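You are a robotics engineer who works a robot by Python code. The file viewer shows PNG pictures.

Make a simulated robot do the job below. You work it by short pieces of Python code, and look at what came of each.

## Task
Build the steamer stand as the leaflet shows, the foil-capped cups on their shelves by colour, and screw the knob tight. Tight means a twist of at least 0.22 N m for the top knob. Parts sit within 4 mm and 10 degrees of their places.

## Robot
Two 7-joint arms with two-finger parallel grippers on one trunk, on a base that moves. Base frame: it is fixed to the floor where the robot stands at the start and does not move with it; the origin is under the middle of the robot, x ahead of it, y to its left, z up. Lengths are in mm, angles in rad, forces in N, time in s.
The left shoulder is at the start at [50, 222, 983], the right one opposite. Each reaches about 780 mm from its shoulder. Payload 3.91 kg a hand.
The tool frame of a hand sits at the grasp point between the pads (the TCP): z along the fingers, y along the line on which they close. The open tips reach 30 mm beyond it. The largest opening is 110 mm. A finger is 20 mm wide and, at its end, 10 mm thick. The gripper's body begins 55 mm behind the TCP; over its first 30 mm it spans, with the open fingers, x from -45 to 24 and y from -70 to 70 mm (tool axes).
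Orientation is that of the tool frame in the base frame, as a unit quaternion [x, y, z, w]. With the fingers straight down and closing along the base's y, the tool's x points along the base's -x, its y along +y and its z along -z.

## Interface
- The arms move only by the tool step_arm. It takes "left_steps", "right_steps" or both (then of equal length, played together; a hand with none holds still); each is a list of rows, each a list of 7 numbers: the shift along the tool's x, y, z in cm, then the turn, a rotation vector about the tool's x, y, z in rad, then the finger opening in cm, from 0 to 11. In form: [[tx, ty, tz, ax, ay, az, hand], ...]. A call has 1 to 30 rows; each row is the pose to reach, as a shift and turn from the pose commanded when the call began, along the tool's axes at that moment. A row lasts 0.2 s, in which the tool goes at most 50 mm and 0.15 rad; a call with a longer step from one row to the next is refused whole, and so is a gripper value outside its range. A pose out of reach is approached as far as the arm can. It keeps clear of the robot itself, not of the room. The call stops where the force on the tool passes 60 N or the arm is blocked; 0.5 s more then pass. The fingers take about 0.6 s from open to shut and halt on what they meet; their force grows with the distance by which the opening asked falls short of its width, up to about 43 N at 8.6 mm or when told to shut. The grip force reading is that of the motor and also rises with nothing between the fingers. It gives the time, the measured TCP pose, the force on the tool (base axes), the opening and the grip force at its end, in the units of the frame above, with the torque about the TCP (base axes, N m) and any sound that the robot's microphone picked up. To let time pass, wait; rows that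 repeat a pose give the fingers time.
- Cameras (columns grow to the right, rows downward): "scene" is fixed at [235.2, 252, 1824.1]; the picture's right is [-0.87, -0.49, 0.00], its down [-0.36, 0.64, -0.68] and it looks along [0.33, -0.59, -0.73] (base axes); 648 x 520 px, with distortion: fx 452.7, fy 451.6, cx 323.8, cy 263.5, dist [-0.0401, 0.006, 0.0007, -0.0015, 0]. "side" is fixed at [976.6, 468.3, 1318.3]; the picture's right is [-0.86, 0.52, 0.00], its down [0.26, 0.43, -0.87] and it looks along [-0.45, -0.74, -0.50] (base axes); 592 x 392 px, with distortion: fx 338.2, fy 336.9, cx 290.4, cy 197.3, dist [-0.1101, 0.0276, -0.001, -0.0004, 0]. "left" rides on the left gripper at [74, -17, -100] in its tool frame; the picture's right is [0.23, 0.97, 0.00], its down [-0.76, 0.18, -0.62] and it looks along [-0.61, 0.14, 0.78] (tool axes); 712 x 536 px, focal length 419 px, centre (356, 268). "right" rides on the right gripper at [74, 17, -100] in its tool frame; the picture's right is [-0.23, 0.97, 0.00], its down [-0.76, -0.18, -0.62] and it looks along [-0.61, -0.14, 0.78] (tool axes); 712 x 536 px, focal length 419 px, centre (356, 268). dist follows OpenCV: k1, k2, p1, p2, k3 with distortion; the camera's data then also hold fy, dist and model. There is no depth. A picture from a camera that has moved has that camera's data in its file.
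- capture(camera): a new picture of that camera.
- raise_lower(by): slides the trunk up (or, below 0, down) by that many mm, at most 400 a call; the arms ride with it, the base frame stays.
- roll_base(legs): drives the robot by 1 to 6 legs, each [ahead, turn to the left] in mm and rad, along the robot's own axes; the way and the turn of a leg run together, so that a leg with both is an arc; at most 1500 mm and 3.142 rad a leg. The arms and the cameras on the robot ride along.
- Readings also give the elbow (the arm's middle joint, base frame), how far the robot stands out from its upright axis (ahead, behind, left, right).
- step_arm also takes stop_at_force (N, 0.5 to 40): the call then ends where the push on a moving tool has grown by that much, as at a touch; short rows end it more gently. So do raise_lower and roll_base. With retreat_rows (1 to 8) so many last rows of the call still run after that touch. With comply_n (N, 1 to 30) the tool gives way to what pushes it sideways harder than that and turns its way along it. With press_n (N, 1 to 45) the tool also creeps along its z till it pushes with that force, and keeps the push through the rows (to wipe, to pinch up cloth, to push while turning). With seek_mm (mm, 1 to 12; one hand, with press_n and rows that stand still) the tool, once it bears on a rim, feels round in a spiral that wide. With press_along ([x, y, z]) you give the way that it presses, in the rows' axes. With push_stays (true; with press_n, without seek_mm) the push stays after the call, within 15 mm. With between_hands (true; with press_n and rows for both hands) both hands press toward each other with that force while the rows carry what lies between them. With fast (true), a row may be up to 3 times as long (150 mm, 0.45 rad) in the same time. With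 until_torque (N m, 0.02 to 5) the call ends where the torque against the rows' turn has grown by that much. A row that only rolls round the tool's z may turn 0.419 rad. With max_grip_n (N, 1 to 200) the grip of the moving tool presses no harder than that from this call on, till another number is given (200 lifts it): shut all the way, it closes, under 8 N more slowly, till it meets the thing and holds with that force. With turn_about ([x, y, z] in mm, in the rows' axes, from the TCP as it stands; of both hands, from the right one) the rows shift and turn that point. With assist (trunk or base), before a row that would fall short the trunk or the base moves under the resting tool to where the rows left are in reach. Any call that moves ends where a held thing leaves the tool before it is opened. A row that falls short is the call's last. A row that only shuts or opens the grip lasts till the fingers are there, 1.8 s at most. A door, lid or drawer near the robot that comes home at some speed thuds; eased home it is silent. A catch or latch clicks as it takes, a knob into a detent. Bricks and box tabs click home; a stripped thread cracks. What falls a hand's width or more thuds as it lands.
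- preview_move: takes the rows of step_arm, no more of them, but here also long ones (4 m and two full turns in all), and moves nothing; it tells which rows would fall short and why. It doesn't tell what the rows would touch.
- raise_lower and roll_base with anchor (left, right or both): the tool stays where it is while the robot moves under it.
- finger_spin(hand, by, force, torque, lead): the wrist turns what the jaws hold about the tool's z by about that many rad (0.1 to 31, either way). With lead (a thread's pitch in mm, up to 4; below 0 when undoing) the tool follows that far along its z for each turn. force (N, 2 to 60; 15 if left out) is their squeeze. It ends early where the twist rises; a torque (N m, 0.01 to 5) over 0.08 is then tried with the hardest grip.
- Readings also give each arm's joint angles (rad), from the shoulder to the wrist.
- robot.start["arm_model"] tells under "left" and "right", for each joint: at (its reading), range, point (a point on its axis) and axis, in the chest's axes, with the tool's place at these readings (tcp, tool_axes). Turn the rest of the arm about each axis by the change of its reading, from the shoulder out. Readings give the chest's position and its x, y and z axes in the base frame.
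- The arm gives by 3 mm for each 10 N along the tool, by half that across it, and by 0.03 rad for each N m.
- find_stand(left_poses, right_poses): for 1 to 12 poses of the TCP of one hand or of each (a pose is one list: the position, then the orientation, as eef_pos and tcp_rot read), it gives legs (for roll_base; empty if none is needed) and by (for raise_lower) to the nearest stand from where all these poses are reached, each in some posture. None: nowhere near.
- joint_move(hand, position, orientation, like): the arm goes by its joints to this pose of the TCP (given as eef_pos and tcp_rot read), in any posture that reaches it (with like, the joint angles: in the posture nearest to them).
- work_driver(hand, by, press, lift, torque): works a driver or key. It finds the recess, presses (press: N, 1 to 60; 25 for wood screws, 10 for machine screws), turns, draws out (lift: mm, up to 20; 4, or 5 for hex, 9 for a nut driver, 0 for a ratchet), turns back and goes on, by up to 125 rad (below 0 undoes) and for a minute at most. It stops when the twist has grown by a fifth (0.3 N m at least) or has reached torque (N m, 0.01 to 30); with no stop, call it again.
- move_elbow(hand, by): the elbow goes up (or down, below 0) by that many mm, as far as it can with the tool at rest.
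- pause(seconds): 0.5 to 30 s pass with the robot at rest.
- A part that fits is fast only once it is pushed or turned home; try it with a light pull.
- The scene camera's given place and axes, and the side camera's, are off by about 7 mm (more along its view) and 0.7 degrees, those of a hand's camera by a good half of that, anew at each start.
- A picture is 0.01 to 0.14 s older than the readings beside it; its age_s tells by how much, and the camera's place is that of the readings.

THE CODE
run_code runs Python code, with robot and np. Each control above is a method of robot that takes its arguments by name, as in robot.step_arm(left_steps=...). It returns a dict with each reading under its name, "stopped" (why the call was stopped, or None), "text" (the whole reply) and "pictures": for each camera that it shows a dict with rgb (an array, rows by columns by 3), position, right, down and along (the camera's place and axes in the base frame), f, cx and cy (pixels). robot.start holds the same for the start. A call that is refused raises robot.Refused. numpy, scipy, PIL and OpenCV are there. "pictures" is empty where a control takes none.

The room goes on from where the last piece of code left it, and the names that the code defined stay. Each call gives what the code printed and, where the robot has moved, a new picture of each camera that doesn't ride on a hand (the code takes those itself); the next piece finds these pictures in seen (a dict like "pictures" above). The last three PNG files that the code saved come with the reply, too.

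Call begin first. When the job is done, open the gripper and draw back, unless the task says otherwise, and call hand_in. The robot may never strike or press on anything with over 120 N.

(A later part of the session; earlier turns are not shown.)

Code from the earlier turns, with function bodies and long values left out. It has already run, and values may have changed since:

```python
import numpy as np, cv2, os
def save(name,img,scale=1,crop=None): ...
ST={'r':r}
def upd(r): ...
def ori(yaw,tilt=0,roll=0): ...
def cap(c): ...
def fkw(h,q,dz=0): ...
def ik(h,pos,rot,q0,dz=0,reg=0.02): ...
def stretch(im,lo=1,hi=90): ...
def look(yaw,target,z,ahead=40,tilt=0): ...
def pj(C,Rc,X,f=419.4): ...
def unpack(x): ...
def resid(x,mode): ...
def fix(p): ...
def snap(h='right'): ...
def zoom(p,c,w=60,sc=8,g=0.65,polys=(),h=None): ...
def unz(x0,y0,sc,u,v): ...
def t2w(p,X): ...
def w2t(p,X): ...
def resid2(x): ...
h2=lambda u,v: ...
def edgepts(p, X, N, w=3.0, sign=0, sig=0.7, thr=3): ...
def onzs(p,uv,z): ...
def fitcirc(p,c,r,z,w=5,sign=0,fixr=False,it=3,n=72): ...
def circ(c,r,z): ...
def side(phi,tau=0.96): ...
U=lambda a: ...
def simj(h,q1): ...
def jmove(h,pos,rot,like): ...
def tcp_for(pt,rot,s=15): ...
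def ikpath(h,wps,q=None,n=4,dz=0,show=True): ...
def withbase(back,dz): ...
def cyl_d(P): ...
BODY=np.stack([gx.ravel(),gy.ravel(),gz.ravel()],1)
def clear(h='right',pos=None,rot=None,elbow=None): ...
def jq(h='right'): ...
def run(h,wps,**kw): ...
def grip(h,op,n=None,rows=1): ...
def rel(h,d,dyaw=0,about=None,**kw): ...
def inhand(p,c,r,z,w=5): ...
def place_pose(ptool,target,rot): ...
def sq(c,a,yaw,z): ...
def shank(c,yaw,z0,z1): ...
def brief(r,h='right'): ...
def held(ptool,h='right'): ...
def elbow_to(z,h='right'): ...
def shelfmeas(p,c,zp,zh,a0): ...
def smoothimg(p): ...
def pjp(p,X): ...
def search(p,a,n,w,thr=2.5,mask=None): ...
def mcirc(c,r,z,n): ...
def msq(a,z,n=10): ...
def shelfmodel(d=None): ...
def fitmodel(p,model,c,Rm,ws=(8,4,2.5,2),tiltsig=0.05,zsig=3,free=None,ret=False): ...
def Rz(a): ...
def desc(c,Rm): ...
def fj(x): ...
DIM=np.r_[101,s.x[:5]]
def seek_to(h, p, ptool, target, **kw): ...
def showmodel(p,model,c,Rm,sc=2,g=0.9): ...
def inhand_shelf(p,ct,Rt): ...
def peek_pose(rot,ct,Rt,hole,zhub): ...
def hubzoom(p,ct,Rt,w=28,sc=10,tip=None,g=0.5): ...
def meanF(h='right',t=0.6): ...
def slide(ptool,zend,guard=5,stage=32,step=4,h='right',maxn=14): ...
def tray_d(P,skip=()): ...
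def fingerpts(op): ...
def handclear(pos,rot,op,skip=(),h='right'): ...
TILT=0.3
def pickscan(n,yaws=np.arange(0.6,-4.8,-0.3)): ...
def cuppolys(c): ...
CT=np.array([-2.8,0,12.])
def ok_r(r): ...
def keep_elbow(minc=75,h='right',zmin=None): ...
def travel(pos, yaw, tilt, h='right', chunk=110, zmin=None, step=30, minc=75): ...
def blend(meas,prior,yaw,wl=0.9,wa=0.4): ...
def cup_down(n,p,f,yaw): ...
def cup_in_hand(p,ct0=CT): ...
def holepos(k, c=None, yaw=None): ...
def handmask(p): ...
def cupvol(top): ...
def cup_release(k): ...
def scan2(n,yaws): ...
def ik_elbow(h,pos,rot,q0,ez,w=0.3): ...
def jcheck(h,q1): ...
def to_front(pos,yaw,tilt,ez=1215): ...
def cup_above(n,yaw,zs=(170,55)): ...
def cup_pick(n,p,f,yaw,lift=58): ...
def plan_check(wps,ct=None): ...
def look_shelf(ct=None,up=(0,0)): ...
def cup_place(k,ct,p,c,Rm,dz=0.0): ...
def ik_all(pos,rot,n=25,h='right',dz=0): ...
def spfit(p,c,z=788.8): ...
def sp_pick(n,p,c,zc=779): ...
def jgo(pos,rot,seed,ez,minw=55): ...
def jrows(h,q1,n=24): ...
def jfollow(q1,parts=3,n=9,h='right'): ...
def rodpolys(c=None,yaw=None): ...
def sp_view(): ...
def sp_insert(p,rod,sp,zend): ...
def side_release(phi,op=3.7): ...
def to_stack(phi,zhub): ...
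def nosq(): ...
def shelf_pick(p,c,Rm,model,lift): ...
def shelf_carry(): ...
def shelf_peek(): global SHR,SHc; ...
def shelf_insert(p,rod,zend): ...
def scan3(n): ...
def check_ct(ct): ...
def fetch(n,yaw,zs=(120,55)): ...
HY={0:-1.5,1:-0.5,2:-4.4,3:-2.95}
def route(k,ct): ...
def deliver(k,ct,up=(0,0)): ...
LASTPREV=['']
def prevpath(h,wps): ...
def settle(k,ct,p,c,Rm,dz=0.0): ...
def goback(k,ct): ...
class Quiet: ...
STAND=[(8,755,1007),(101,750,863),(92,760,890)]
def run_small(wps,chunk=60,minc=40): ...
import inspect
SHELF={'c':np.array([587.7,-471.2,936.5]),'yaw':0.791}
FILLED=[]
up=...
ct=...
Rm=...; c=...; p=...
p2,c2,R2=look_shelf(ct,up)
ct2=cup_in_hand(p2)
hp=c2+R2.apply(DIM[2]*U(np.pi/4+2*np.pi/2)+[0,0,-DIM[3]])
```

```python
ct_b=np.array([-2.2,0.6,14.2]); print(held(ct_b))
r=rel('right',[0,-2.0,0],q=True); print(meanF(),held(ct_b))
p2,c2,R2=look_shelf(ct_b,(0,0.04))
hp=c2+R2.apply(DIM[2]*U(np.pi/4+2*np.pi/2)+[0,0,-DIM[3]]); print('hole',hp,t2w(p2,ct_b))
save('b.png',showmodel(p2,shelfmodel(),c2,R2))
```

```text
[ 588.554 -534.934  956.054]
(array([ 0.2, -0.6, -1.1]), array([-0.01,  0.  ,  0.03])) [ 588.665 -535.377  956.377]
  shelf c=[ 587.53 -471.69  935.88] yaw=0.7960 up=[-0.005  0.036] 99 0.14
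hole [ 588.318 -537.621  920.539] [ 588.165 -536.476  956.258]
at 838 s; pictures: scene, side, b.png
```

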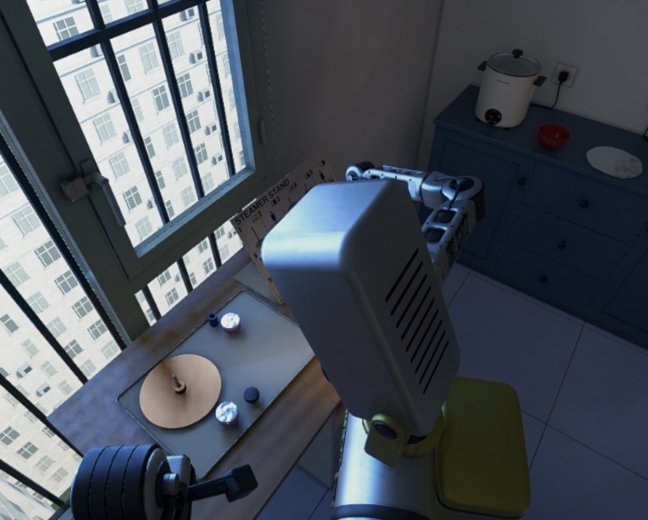

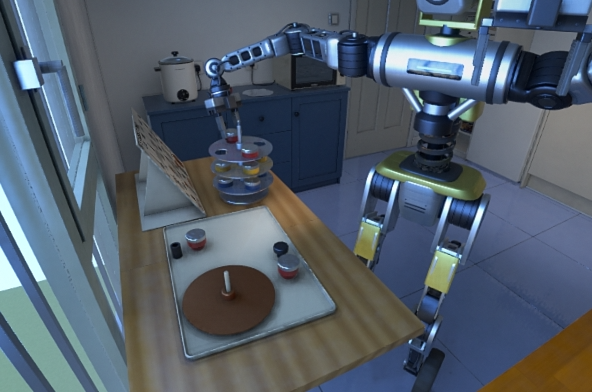

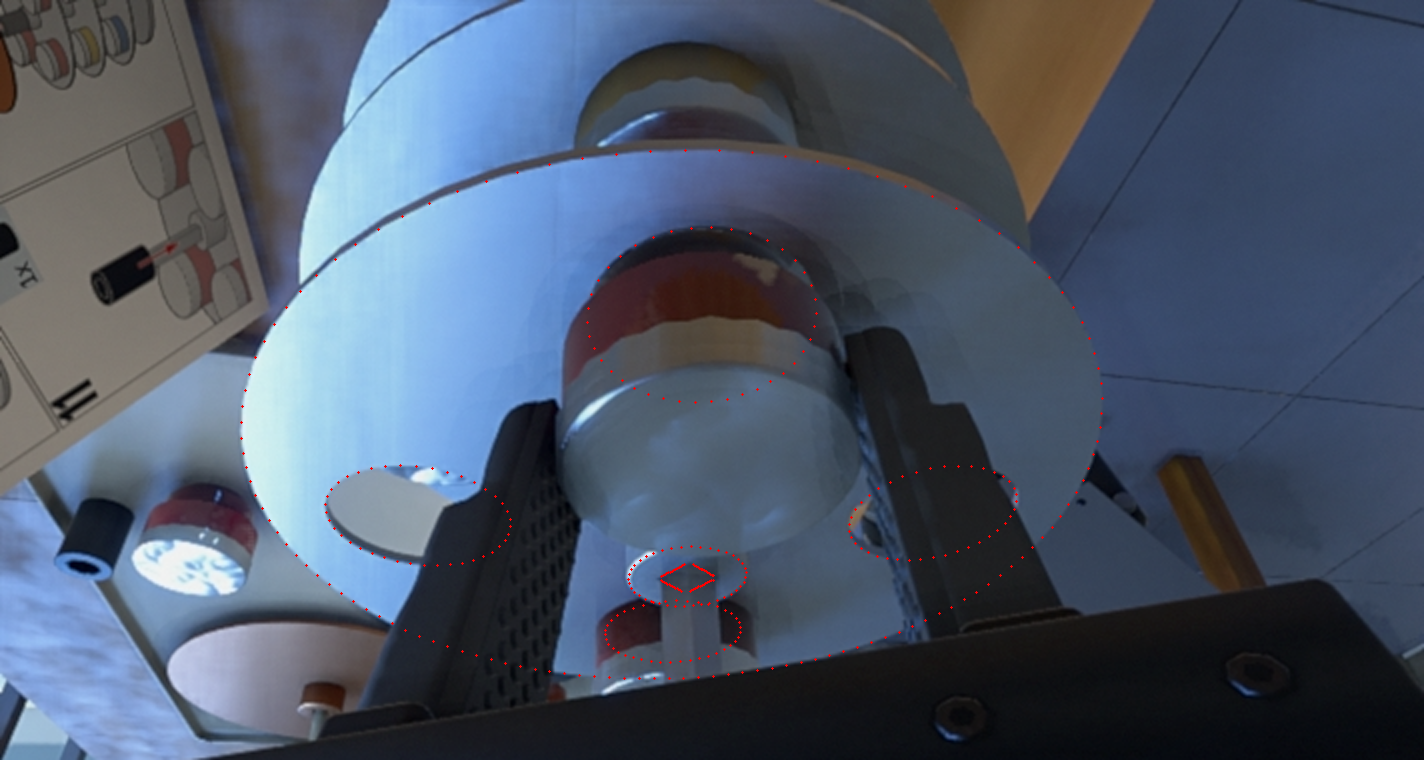

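```python
r=rel('right',[0,-0.7,0],q=True)
r=rel('right',[0,0,-6],step=1.5,ease=False,stop_at_force=3,q=True); print(r['stopped'],meanF(),held(ct_b))
if not r['stopped']:
    r=rel('right',[0,0,-5],step=1,ease=False,stop_at_force=3,q=True); print(r['stopped'],meanF(),held(ct_b))
p2,c2,R2=look_shelf(ct_b,(0,0.02))
hp=c2+R2.apply(DIM[2]*U(np.pi/4+2*np.pi/2)+[0,0,-DIM[3]]); print('hole',hp,t2w(p2,ct_b))
save('b.png',showmodel(p2,shelfmodel(),c2,R2))
```

```text
None (array([-0.2,  0.3, -0.2]), array([ 0.  , -0.02,  0.  ])) [ 589.453 -535.842  949.595]
None (array([ 0.7, -0.4, -0.6]), array([-0.01,  0.  ,  0.02])) [ 587.553 -537.742  945.495]
  shelf c=[ 586.3  -471.71  937.08] yaw=0.7998 up=[-0.009  0.021] 99 0.16
hole [ 587.389 -537.402  920.752] [ 587.415 -537.792  946.729]
at 842 s; pictures: scene, side, b.png
```

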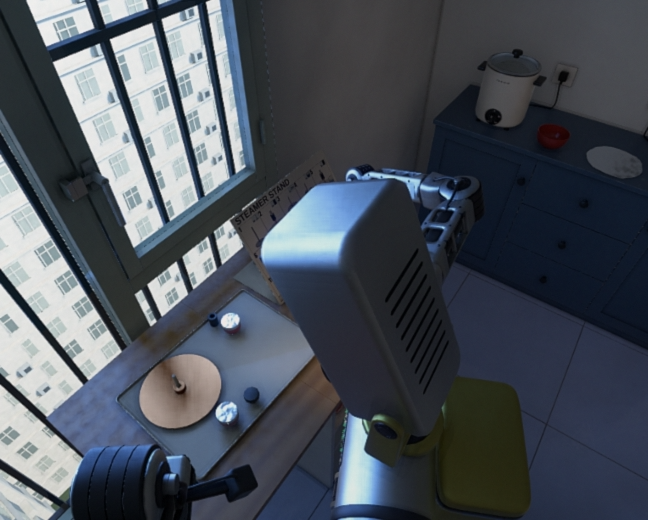

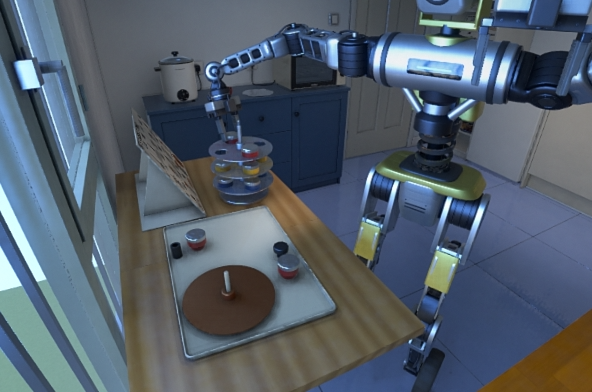

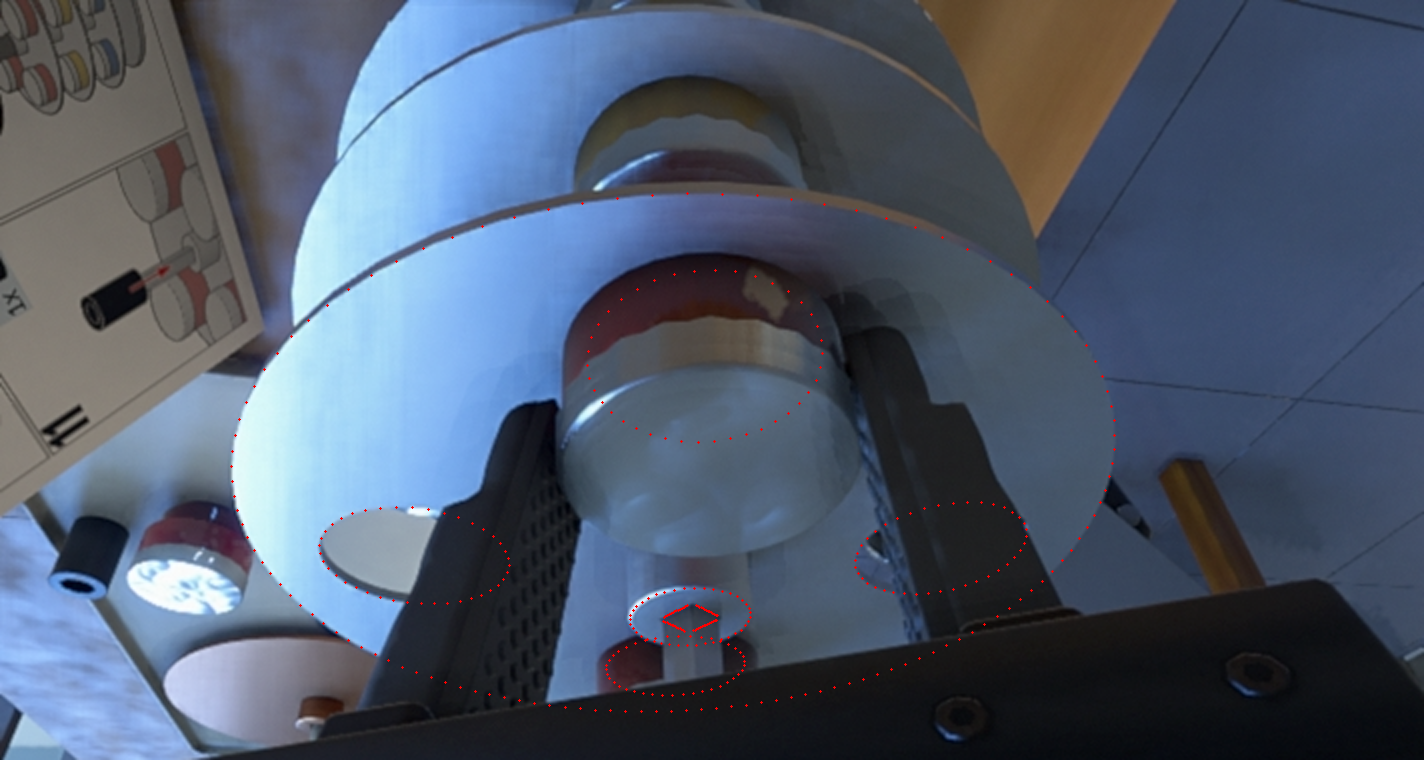

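```python
r=rel('right',[0,0,-1.6],step=0.8,ease=False,stop_at_force=3,q=True); print(r['stopped'],meanF())
p,c,Rm=cup_release(2); save('c.png',showmodel(p,shelfmodel(),c,Rm,sc=2))
up=Rm.as_matrix()[:2,2]; print(up)
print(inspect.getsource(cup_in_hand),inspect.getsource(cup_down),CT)
```

```text
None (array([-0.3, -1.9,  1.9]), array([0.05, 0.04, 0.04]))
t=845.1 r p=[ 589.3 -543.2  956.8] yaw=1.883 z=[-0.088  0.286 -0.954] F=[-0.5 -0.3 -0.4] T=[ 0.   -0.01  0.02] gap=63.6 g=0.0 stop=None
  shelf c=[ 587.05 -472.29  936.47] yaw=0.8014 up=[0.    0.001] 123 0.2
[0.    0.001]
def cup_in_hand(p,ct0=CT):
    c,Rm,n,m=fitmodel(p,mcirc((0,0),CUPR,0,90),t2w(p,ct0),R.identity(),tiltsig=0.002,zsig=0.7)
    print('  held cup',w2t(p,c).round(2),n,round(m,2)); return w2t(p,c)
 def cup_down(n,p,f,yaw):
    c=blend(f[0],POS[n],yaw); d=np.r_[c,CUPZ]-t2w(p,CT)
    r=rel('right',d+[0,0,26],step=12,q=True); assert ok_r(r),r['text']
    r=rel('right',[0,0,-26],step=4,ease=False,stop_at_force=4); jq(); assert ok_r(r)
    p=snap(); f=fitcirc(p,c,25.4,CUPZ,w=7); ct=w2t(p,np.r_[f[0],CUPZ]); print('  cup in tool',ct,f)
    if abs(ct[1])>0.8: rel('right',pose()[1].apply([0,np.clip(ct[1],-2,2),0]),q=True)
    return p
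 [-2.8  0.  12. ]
at 848 s; pictures: scene, side, c.png
```

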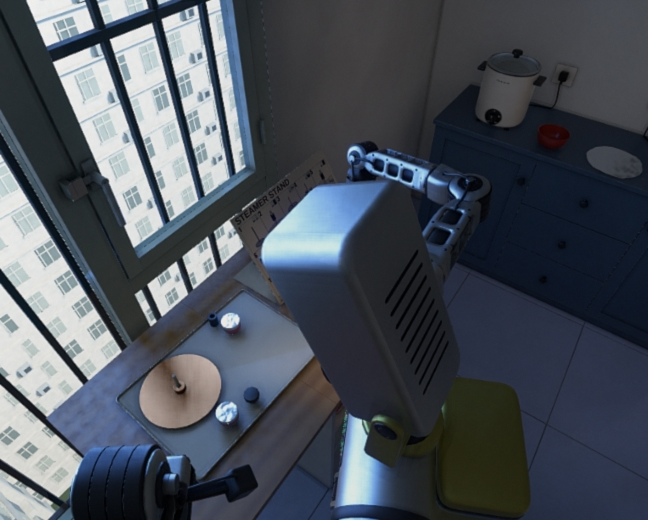

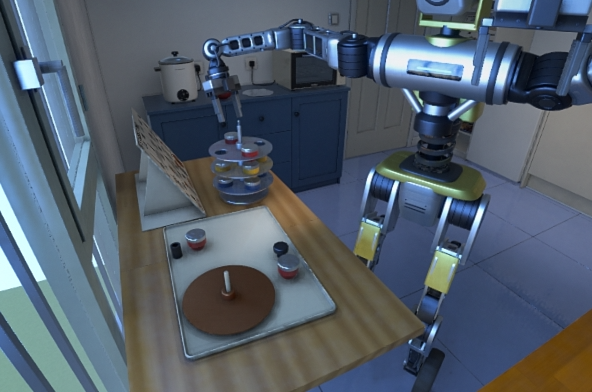

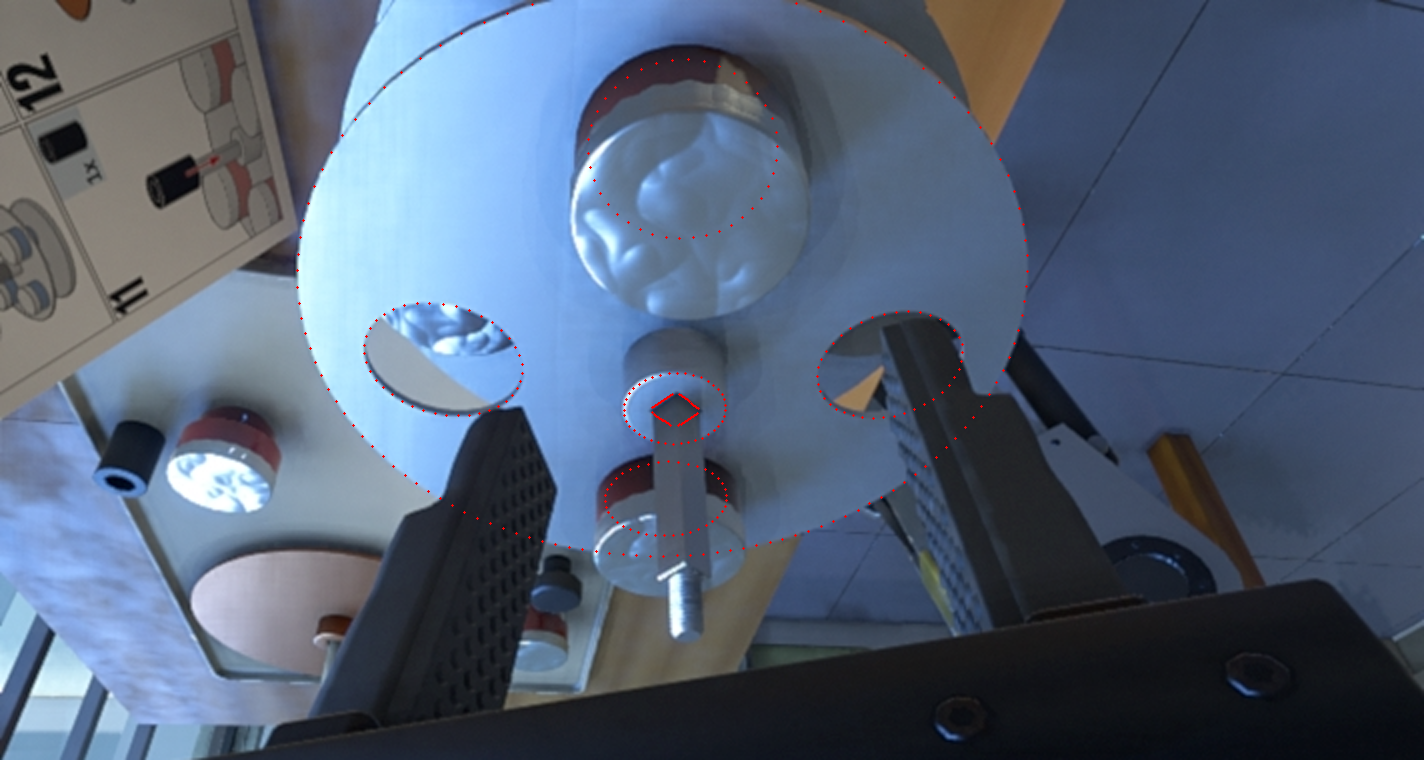

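```python
STAND.append((92,760,SHELF['c'][2]+11))
with Quiet():
    goback(2,ct)
    travel([730,-280,985],-2.6,TILT)
    ct=fetch('R2',-2.7)
W,tp=route(3,ct); plan_check(W,ct); jq()
```

```text
seen (array([ 821.658, -261.   ]), np.float64(25.36155560591359), 53) [ 821.3 -260.3]
  cup in tool [-2.012 -0.336 11.214] (array([ 822.945, -261.314]), np.float64(24.579888007595542), 57)
  held cup [-2.94 -0.07 12.04] 59 0.13
  F [ 0.2  0.6 -1.6]
min clearance 87
t=869.6 r p=[ 829.3 -259.7  876.7] yaw=-2.699 z=[-0.266 -0.125 -0.956] F=[ 0.2  0.6 -1.6] T=[-0.02  0.03  0.04] gap=50.7 g=12.0 stop=None
  q [1.145, 0.796, -1.321, 0.902, -1.766, 1.641, -0.002] elbow [618.5, -338.6, 1129.4] cz 1215.5 {'body': 182, 'cam': 269, 'wrist': 211, 'fore': 129, 'upper': 119}
   [ 690. -330. 1026.] -2.4 finger/tray,body/tray,leaf,stand,cup [ 67. 133.  79.  80.  40.]
   [ 690. -400. 1026.] -2.7 finger/tray,body/tray,leaf,stand,cup [268. 300. 126.  54.  24.]
   [ 659. -470. 1023.] -2.95 finger/tray,body/tray,leaf,stand,cup [302. 316. 125.  44.  20.]
4 every row is in reach
  q [1.145, 0.796, -1.321, 0.902, -1.766, 1.641, -0.002] elbow [618.5, -338.6, 1129.4] cz 1215.5 {'body': 182, 'cam': 269, 'wrist': 211, 'fore': 129, 'upper': 119}
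at 870 s; pictures: scene, side, a.png
```

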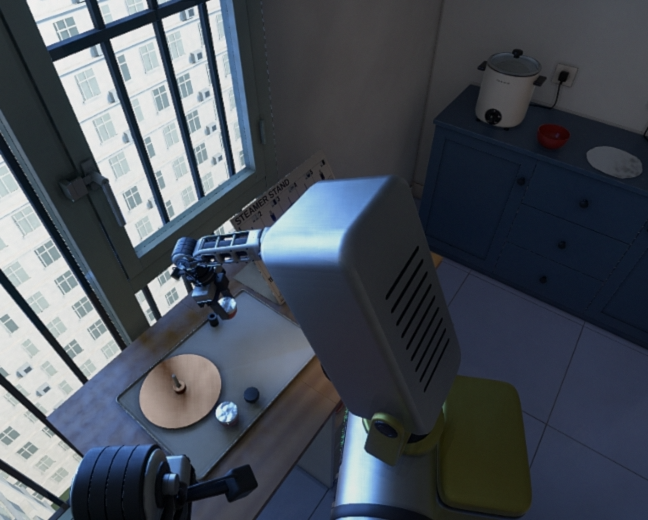

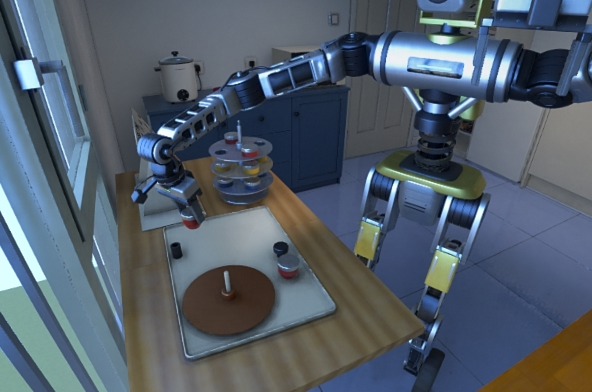

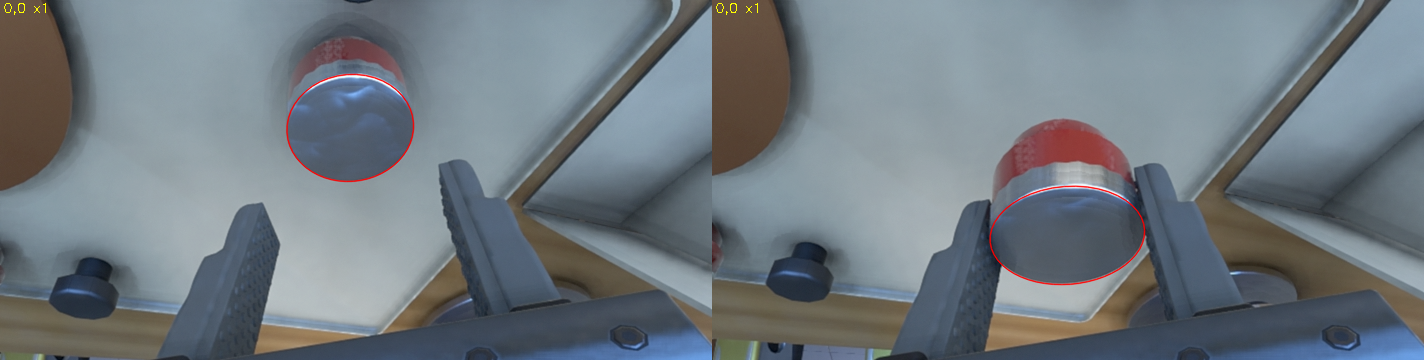

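```python
with Quiet():
    p,c,Rm=deliver(3,ct,up)
jq()
```

```text
6 every row is in reach
  shelf c=[ 587.58 -472.77  935.44] yaw=0.8030 up=[ 0.009 -0.004] 71 0.32
min clearance 71
t=880.6 r p=[ 660.8 -472.2 1003. ] yaw=-2.957 z=[-0.289 -0.056 -0.956] F=[-0.6  0.6 -0.8] T=[-0.01 -0.03 -0.01] gap=50.7 g=11.8 stop=None
  q [1.239, 1.738, -1.408, 1.625, -1.513, 1.7, 0.052] elbow [435.9, -507.2, 1234.2] cz 1219.2 {'body': 71, 'cam': 129, 'wrist': 97, 'fore': 147, 'upper': 213}
  q [1.239, 1.738, -1.408, 1.625, -1.513, 1.7, 0.052] elbow [435.9, -507.2, 1234.2] cz 1219.2 {'body': 71, 'cam': 129, 'wrist': 97, 'fore': 147, 'upper': 213}
at 881 s; pictures: scene, side, b.png
```

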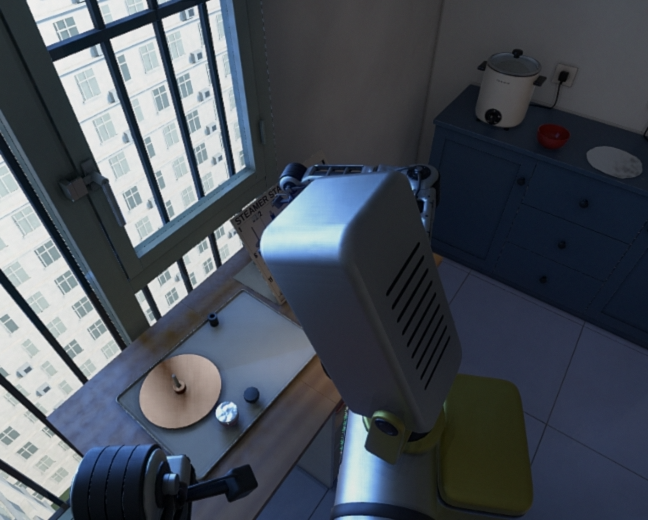

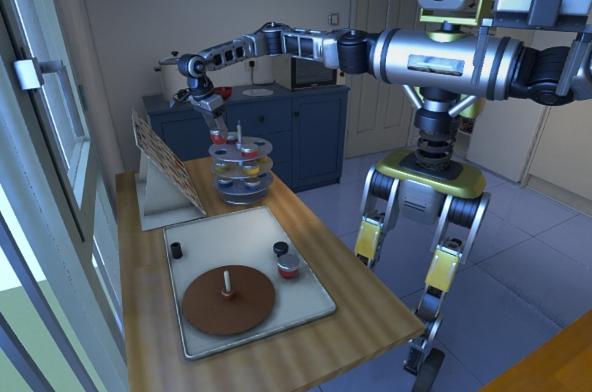

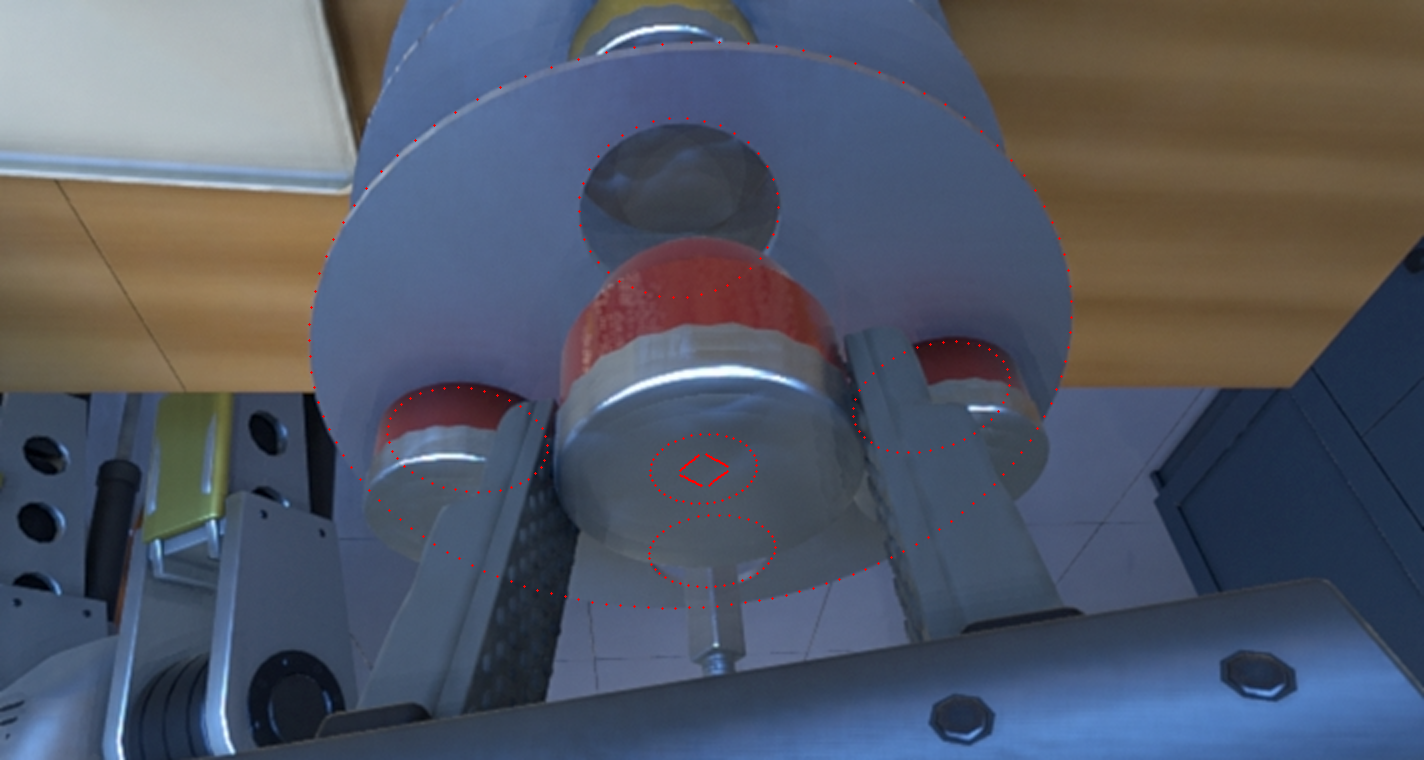

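```python
with Quiet():
    up=settle(3,ct,p,c+[-1,0,0.5],Rm,-0.5); print(up)
    goback(3,ct)
jq(); scan3('R4')
```

```text
to go [ -1.677   1.859 -49.498]
  stop? False [ 651.2 -468.3  943.2] above plate 24.4 F [ 0.  -1.7  0.2]
  shelf c=[ 588.39 -472.    936.76] yaw=0.8251 up=[0.018 0.   ] 75 0.37
[0.018 0.   ]
min clearance 36
t=895.0 r p=[ 690.7 -330.2 1024.7] yaw=-2.399 z=[-0.216 -0.197 -0.956] F=[ 0.1 -0.3 -0.5] T=[-0.04  0.    0.01] gap=64.2 g=0.0 stop=None
  q [1.335, 1.452, -1.328, 1.864, -1.588, 1.881, 0.021] elbow [508.4, -475.9, 1203.1] cz 1210.1 {'body': 152, 'cam': 210, 'wrist': 172, 'fore': 152, 'upper': 150}
  q [1.335, 1.452, -1.328, 1.864, -1.588, 1.881, 0.021] elbow [508.4, -475.9, 1203.1] cz 1210.1 {'body': 152, 'cam': 210, 'wrist': 172, 'fore': 152, 'upper': 150}
R4 0.30:12/68/307/243 0.15:10/68/308/248 0.00:10/68/308/257 -0.15:10/69/309/264 -0.30:11/72/312/262 -0.45:10/76/316/261 -0.60:9/79/322/262 -0.75:10/82/330/264 -0.90:14/81/335/269 -1.05:19/76/340/275 -1.20:18/73/346/282 -1.35:17/73/351/291 -1.50:15/73/346/301 -1.65:14/70/339/311 -1.80:14/65/330/313 -1.95:15/59/323/306 -2.10:16/56/316/296 -2.25:19/56/312/286 -2.40:23/58/309/278 -2.55:22/46/308/271 -2.70:17/35/308/266 -2.85:12/29/308/263 -3.00:10/27/302/261 -3.15:9/30/297/261 -3.30:10/38/294/264 -3.45:11/48/291/261 -3.60:10/62/278/252 -3.75:10/67/268/245 -3.90:11/60/260/241
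at 895 s; pictures: scene, side, c.png
```

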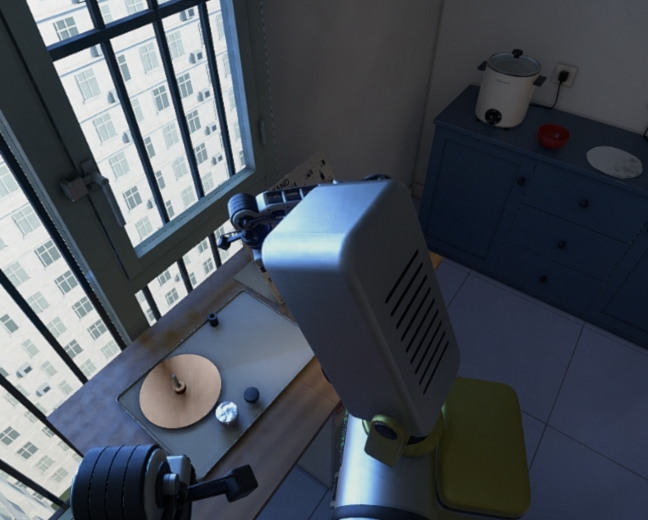

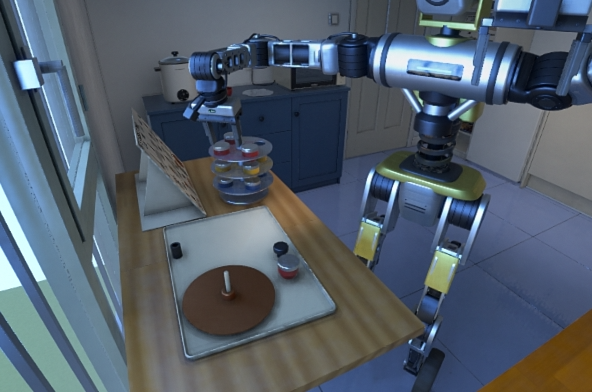

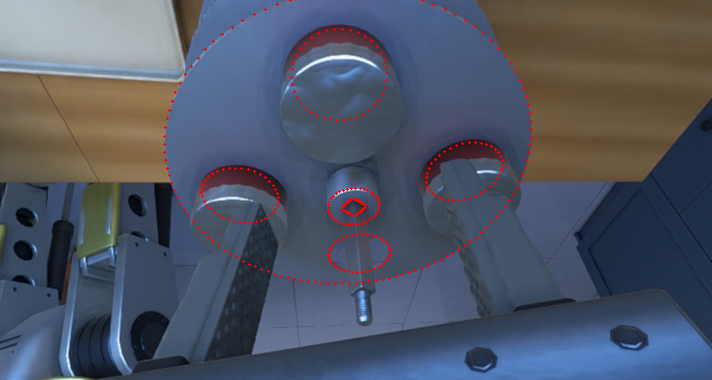

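```python
SHELF['yaw']=0.818
with Quiet():
    travel([680,-150,980],-2.35,TILT)
    ct=fetch('R4',-2.35)
W,tp=route(1,ct); plan_check(W,ct); jq()
```

```text
seen (array([667.537, -44.595]), np.float64(25.770675381786944), 40) [669.3 -43.8]
  cup in tool [-2.659 -0.331 13.185] (array([669.417, -43.366]), np.float64(25.617548198783425), 39)
  held cup [-2.27  0.3  11.82] 58 0.14
  F [ 0.  -0.6 -1.6]
min clearance 125
t=910.7 r p=[673.5 -40.1 876.9] yaw=-2.345 z=[-0.209 -0.217 -0.954] F=[ 0.  -0.6 -1.6] T=[-0.02  0.03  0.  ] gap=50.7 g=11.2 stop=None
  q [1.183, 0.569, -1.518, 1.555, -1.738, 1.67, 0.555] elbow [635.6, -273.7, 1111.6] cz 1207.7 {'body': 281, 'cam': 373, 'wrist': 323, 'fore': 150, 'upper': 140}
   [ 640. -310. 1026.] -1.5 finger/tray,body/tray,leaf,stand,cup [ 72. 101. 205.  72.  47.]
   [ 590. -390. 1026.] -1.5 finger/tray,body/tray,leaf,stand,cup [271. 298. 205.  47.  23.]
   [ 542. -420. 1023.] -1.15 finger/tray,body/tray,leaf,stand,cup [328. 329. 230.  39.  20.]
   [ 517. -471. 1023.] -0.5 finger/tray,body/tray,leaf,stand,cup [347. 360. 265.  32.  20.]
7 right hand would fall short: row 7 (row 7: joint 2 at its end (1 is at the shoulder); short by 17.0 mm and 0.175 rad; another posture of the arm reaches the last pose; with assist the robot looks for a place from which the rows are in reach)
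  q [1.183, 0.569, -1.518, 1.555, -1.738, 1.67, 0.555] elbow [635.6, -273.7, 1111.6] cz 1207.7 {'body': 281, 'cam': 373, 'wrist': 323, 'fore': 150, 'upper': 140}
at 911 s; pictures: scene, side, a.png
```

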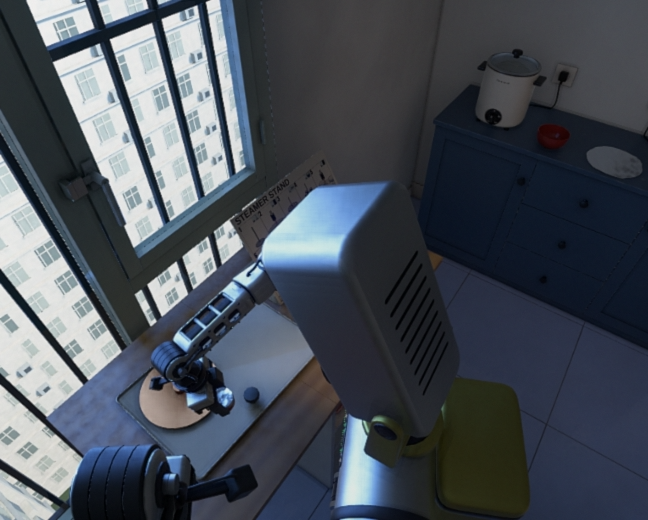

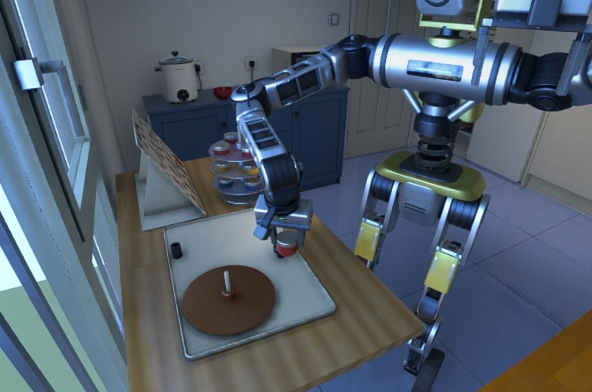

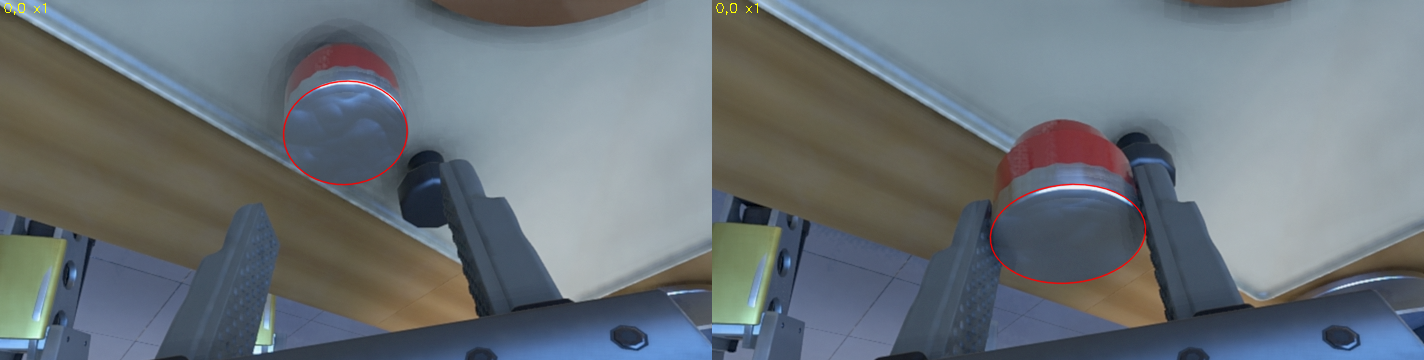

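```python
with Quiet():
    travel([675,-60,1000],-2.3,TILT,step=20)
    travel([640,-310,1026],-1.5,TILT,chunk=80,step=20,minc=70)
jq(); print(ST['r']['trunk travel left (down, up)'])
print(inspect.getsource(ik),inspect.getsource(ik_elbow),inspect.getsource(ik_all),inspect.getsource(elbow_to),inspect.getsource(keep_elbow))
print([j['range'] for j in robot.start['arm_model']['right']['joints']] if 'joints' in robot.start['arm_model']['right'] else robot.start['arm_model']['right'])
```

```text
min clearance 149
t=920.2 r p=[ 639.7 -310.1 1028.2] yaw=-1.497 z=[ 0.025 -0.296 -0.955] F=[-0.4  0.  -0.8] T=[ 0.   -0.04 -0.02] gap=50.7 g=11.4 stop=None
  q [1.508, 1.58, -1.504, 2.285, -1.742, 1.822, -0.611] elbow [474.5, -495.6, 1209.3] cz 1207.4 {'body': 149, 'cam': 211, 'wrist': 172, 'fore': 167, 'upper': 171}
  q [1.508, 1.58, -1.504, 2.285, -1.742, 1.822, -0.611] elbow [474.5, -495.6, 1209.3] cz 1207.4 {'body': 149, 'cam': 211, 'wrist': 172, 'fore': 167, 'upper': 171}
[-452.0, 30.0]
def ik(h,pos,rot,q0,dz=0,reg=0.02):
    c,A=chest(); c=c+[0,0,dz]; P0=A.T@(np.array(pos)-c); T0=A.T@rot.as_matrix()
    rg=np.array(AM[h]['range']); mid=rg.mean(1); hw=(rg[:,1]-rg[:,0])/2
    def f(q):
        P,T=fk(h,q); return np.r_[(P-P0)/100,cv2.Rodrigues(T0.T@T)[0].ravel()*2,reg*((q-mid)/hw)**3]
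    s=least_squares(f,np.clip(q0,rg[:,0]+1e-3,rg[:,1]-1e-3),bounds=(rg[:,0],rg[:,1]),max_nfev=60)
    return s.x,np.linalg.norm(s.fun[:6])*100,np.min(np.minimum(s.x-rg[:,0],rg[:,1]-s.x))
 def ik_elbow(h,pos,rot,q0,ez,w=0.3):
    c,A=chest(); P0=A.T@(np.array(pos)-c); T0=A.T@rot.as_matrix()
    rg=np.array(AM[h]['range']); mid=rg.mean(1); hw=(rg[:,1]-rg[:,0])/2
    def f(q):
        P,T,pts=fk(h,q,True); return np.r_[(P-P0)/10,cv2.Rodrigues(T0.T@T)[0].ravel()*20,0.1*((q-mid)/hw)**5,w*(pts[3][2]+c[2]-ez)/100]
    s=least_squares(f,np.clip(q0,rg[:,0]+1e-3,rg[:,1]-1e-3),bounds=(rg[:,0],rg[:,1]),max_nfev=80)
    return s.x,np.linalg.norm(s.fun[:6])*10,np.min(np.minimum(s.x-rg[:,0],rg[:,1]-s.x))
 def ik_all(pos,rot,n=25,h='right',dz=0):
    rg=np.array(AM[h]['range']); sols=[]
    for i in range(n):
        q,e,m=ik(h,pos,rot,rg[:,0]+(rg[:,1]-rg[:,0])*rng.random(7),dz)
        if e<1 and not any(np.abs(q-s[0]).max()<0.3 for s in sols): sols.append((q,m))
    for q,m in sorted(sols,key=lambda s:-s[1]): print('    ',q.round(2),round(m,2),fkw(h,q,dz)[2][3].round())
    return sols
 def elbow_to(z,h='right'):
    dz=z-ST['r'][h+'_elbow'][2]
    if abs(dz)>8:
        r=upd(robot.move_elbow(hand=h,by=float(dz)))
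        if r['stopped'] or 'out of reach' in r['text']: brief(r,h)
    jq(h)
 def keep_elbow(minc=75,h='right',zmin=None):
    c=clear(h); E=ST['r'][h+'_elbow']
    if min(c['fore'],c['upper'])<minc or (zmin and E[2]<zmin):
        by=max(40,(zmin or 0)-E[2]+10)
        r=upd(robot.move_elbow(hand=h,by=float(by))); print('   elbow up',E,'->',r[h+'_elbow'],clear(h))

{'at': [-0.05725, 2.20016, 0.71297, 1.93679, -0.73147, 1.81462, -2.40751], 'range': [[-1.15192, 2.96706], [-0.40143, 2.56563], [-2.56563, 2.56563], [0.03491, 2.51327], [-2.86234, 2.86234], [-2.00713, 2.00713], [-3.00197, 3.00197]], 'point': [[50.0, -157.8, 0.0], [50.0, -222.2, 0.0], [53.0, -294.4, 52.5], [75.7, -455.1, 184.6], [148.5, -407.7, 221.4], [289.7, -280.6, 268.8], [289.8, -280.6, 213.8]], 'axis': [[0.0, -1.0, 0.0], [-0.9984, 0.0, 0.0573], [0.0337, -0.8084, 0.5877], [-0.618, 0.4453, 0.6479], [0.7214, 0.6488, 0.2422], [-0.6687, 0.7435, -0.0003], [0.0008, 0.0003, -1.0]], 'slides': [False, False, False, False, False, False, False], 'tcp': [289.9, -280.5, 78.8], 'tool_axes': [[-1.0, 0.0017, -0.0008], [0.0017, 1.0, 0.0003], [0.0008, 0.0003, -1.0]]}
at 920 s; pictures: scene, side
```

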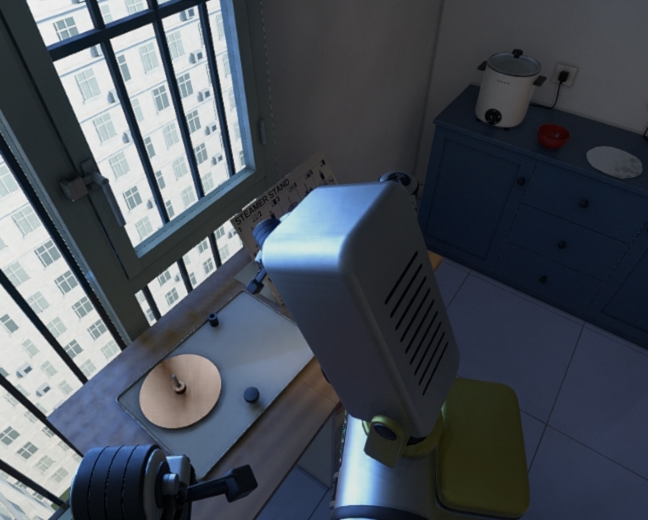

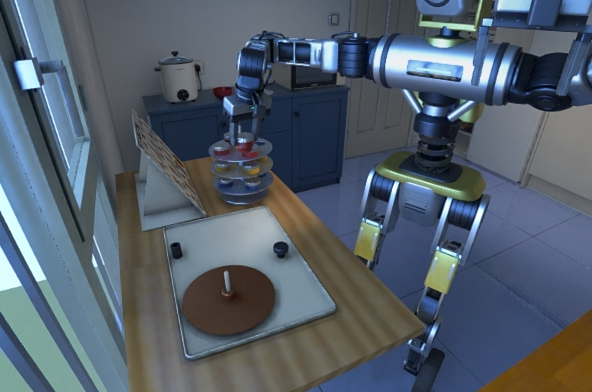

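```python
q0=np.array(ST['r']['right_joint angles'])
def fingclear(tp,rot,op,k):
    F=tp+rot.apply(fingerpts(op)); out=[]
    for j in FILLED:
        hp=holepos(j); d=np.hypot(*(F[:,:2]-hp[:2]).T)-25.8; dz=F[:,2]-(hp[2]+26.5); out.append(np.where(dz>0,np.hypot(np.maximum(d,0),dz),d).min())
    c=SHELF['c']; d=np.hypot(*(F[:,:2]-c[:2]).T); rr=np.where(F[:,2]<c[2]+2,14.5,7); 
    B=tp+rot.apply(BODY); db=np.hypot(*(B[:,:2]-c[:2]).T)-7; dzb=B[:,2]-1007
    return round(min(out)),round((d-rr).min()),round(np.where(dzb>0,np.hypot(np.maximum(db,0),dzb),db).min())
for yw in (-0.5,-0.7,-0.9,-1.1):
    rot=ori(yw,TILT); tp=place_pose(ct,holepos(1)+[0,0,26.4],rot)
    print('yaw',yw,tp.round(),'clear cups,rod,body',fingclear(tp,rot,64,1))
    for z in (67,48,0):
        for ez in (1150,1210,1280,1350):
            q,e,m=ik_elbow('right',tp+[0,0,z],rot,q0,ez); print('   ',z,ez,q.round(2),round(e,1),round(m,2),fkw('right',q)[2][3].round())
```

```text
yaw -0.5 [ 517. -471.  956.] clear cups,rod,body (18, 29, 32)
    67 1150 [ 1.58  2.57 -1.58  2.38 -1.76  1.37 -2.46] 10.8 0.0 [ 195. -469. 1205.]
    67 1210 [ 1.53  2.57 -1.57  2.38 -1.75  1.33 -2.45] 10.7 0.0 [ 195. -469. 1217.]
    67 1280 [ 1.47  2.57 -1.56  2.38 -1.74  1.28 -2.44] 10.7 0.0 [ 196. -468. 1230.]
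    67 1350 [ 1.42  2.57 -1.56  2.38 -1.72  1.24 -2.43] 10.8 0.0 [ 198. -468. 1243.]
    48 1150 [ 1.14  2.57 -1.6   2.38 -1.74  0.92 -2.37] 6.4 0.0 [ 215. -461. 1306.]
    48 1210 [ 1.08  2.57 -1.59  2.38 -1.72  0.86 -2.36] 6.1 0.0 [ 221. -459. 1320.]
    48 1280 [ 1.    2.57 -1.58  2.38 -1.71  0.79 -2.35] 5.9 0.0 [ 230. -456. 1336.]
    48 1350 [ 0.93  2.57 -1.57  2.38 -1.7   0.73 -2.34] 5.8 0.0 [ 239. -452. 1350.]
    0 1150 [ 1.47  2.57 -1.86  2.36 -1.97  1.04 -2.4 ] 0.4 0.0 [ 195. -468. 1227.]
    0 1210 [ 1.46  2.57 -1.86  2.36 -1.97  1.03 -2.39] 0.1 0.0 [ 195. -468. 1228.]
    0 1280 [ 1.21  2.51 -1.81  2.36 -1.95  0.83 -2.29] 0.0 0.05 [ 220. -472. 1283.]
    0 1350 [ 0.83  2.45 -1.71  2.36 -1.98  0.54 -2.1 ] 0.0 0.11 [ 276. -467. 1352.]
yaw -0.7 [ 518. -470.  956.] clear cups,rod,body (17, 21, 25)
    67 1150 [ 1.6   2.57 -1.59  2.41 -1.82  1.42 -2.23] 4.9 0.0 [ 195. -469. 1200.]
    67 1210 [ 1.52  2.57 -1.57  2.41 -1.8   1.35 -2.21] 4.8 0.0 [ 195. -469. 1219.]
    67 1280 [ 1.43  2.57 -1.56  2.41 -1.78  1.28 -2.2 ] 4.9 0.0 [ 197. -468. 1240.]
    67 1350 [ 1.35  2.57 -1.54  2.41 -1.76  1.21 -2.18] 5.1 0.0 [ 200. -467. 1259.]
    48 1150 [ 1.39  2.57 -1.64  2.41 -1.84  1.18 -2.17] 2.3 0.0 [ 198. -467. 1249.]
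    48 1210 [ 1.31  2.57 -1.62  2.41 -1.83  1.11 -2.15] 1.6 0.0 [ 202. -466. 1268.]
    48 1280 [ 1.18  2.57 -1.6   2.41 -1.81  0.99 -2.13] 0.8 0.0 [ 212. -463. 1298.]
    48 1350 [ 0.96  2.57 -1.56  2.41 -1.77  0.81 -2.07] 0.6 0.0 [ 236. -454. 1344.]
    0 1150 [ 1.6   2.57 -1.88  2.38 -2.05  1.2  -2.18] 0.2 0.0 [ 194. -468. 1195.]
    0 1210 [ 1.52  2.55 -1.87  2.38 -2.04  1.14 -2.15] 0.0 0.02 [ 199. -471. 1214.]
    0 1280 [ 1.21  2.48 -1.8   2.38 -2.01  0.9  -2.01] 0.0 0.09 [ 229. -477. 1282.]
    0 1350 [ 0.81  2.43 -1.68  2.38 -2.05  0.62 -1.81] 0.0 0.13 [ 284. -470. 1351.]
yaw -0.9 [ 519. -469.  956.] clear cups,rod,body (16, 14, 18)
    67 1150 [ 1.8   2.56 -1.63  2.43 -1.92  1.62 -2.05] 0.0 0.01 [ 203. -468. 1152.]
    67 1210 [ 1.56  2.55 -1.58  2.43 -1.85  1.42 -1.99] 0.0 0.01 [ 199. -471. 1211.]
    67 1280 [ 1.27  2.56 -1.52  2.43 -1.78  1.18 -1.93] 0.0 0.01 [ 208. -466. 1280.]
    67 1350 [ 1.06  2.57 -1.48  2.43 -1.74  1.01 -1.89] 0.4 0.0 [ 224. -458. 1325.]
    48 1150 [ 1.76  2.57 -1.71  2.43 -1.97  1.53 -2.03] 0.1 0.0 [ 199. -467. 1160.]
    48 1210 [ 1.55  2.55 -1.66  2.43 -1.91  1.36 -1.97] 0.0 0.02 [ 200. -472. 1211.]
    48 1280 [ 1.25  2.53 -1.6   2.43 -1.86  1.12 -1.89] 0.0 0.03 [ 215. -470. 1280.]
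    48 1350 [ 0.92  2.53 -1.52  2.43 -1.81  0.86 -1.8 ] 0.0 0.03 [ 248. -457. 1349.]
    0 1150 [ 1.75  2.57 -1.91  2.39 -2.12  1.39 -2.  ] 0.0 0.0 [ 199. -466. 1158.]
    0 1210 [ 1.52  2.5  -1.87  2.39 -2.08  1.21 -1.89] 0.0 0.06 [ 210. -478. 1213.]
    0 1280 [ 1.2   2.44 -1.78  2.39 -2.05  0.98 -1.75] 0.0 0.12 [ 240. -483. 1282.]
    0 1350 [ 0.79  2.39 -1.64  2.39 -2.07  0.7  -1.55] 0.0 0.12 [ 295. -473. 1350.]
yaw -1.1 [ 520. -468.  956.] clear cups,rod,body (16, 9, 15)
    67 1150 [ 1.81  2.51 -1.65  2.43 -1.94  1.69 -1.81] 0.0 0.06 [ 216. -475. 1153.]
    67 1210 [ 1.55  2.5  -1.58  2.43 -1.87  1.49 -1.75] 0.0 0.07 [ 212. -479. 1211.]
    67 1280 [ 1.25  2.51 -1.5   2.43 -1.8   1.25 -1.68] 0.0 0.06 [ 221. -474. 1280.]
    67 1350 [ 0.94  2.54 -1.42  2.43 -1.74  0.99 -1.62] 0.0 0.03 [ 247. -457. 1348.]
    48 1150 [ 1.8   2.52 -1.73  2.43 -2.    1.63 -1.81] 0.0 0.05 [ 212. -474. 1153.]
    48 1210 [ 1.55  2.49 -1.66  2.43 -1.94  1.43 -1.72] 0.0 0.07 [ 213. -480. 1211.]
    48 1280 [ 1.24  2.48 -1.58  2.43 -1.87  1.2  -1.64] 0.0 0.08 [ 228. -477. 1280.]
    48 1350 [ 0.9   2.49 -1.48  2.43 -1.82  0.93 -1.55] 0.0 0.07 [ 260. -462. 1349.]
    0 1150 [ 1.77  2.52 -1.93  2.39 -2.15  1.47 -1.76] 0.0 0.04 [ 211. -473. 1154.]
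    0 1210 [ 1.52  2.45 -1.87  2.39 -2.1   1.29 -1.65] 0.0 0.11 [ 223. -485. 1212.]
    0 1280 [ 1.18  2.39 -1.76  2.39 -2.06  1.05 -1.51] 0.0 0.12 [ 254. -488. 1281.]
    0 1350 [ 0.76  2.36 -1.59  2.39 -2.06  0.77 -1.32] 0.0 0.12 [ 308. -476. 1350.]
at 920 s; pictures: none, as the robot has not moved
```

```python
r=upd(robot.raise_lower(by=28)); brief(r,'right'); jq()
HY[1]=-0.85
W,tp=route(1,ct); W=W[1:]; 
plan_check(W+[(tp+[0,0,48],HY[1]),(tp,HY[1])],ct); print(LASTPREV[0])
```

```text
t=921.2 r p=[ 640.6 -309.1 1055.1] yaw=-1.497 z=[ 0.026 -0.297 -0.955] F=[ 0.4  0.8 -0.1] T=[-0.01  0.   -0.01] gap=50.7 g=11.4 stop=None
  q [1.477, 1.58, -1.48, 2.283, -1.747, 1.815, -0.609] elbow [475.0, -491.3, 1238.3] cz 1238.0 {'body': 167, 'cam': 230, 'wrist': 196, 'fore': 194, 'upper': 196}
   [ 590. -390. 1026.] -1.5 finger/tray,body/tray,leaf,stand,cup [294. 324. 218.  47.  23.]
   [ 542. -420. 1023.] -1.15 finger/tray,body/tray,leaf,stand,cup [328. 329. 230.  39.  20.]
   [ 518. -469. 1023.] -0.85 finger/tray,body/tray,leaf,stand,cup [347. 360. 265.  23.  20.]
   [ 518. -469. 1004.] -0.85 finger/tray,body/tray,leaf,stand,cup [376. 383. 273.  24.   1.]
   [ 518. -469.  956.] -0.85 finger/tray,body/tray,leaf,stand,cup [354. 352. 249. -23. -47.]
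5 every row is in reach
every row is in reach
at 921 s; pictures: scene, side
```

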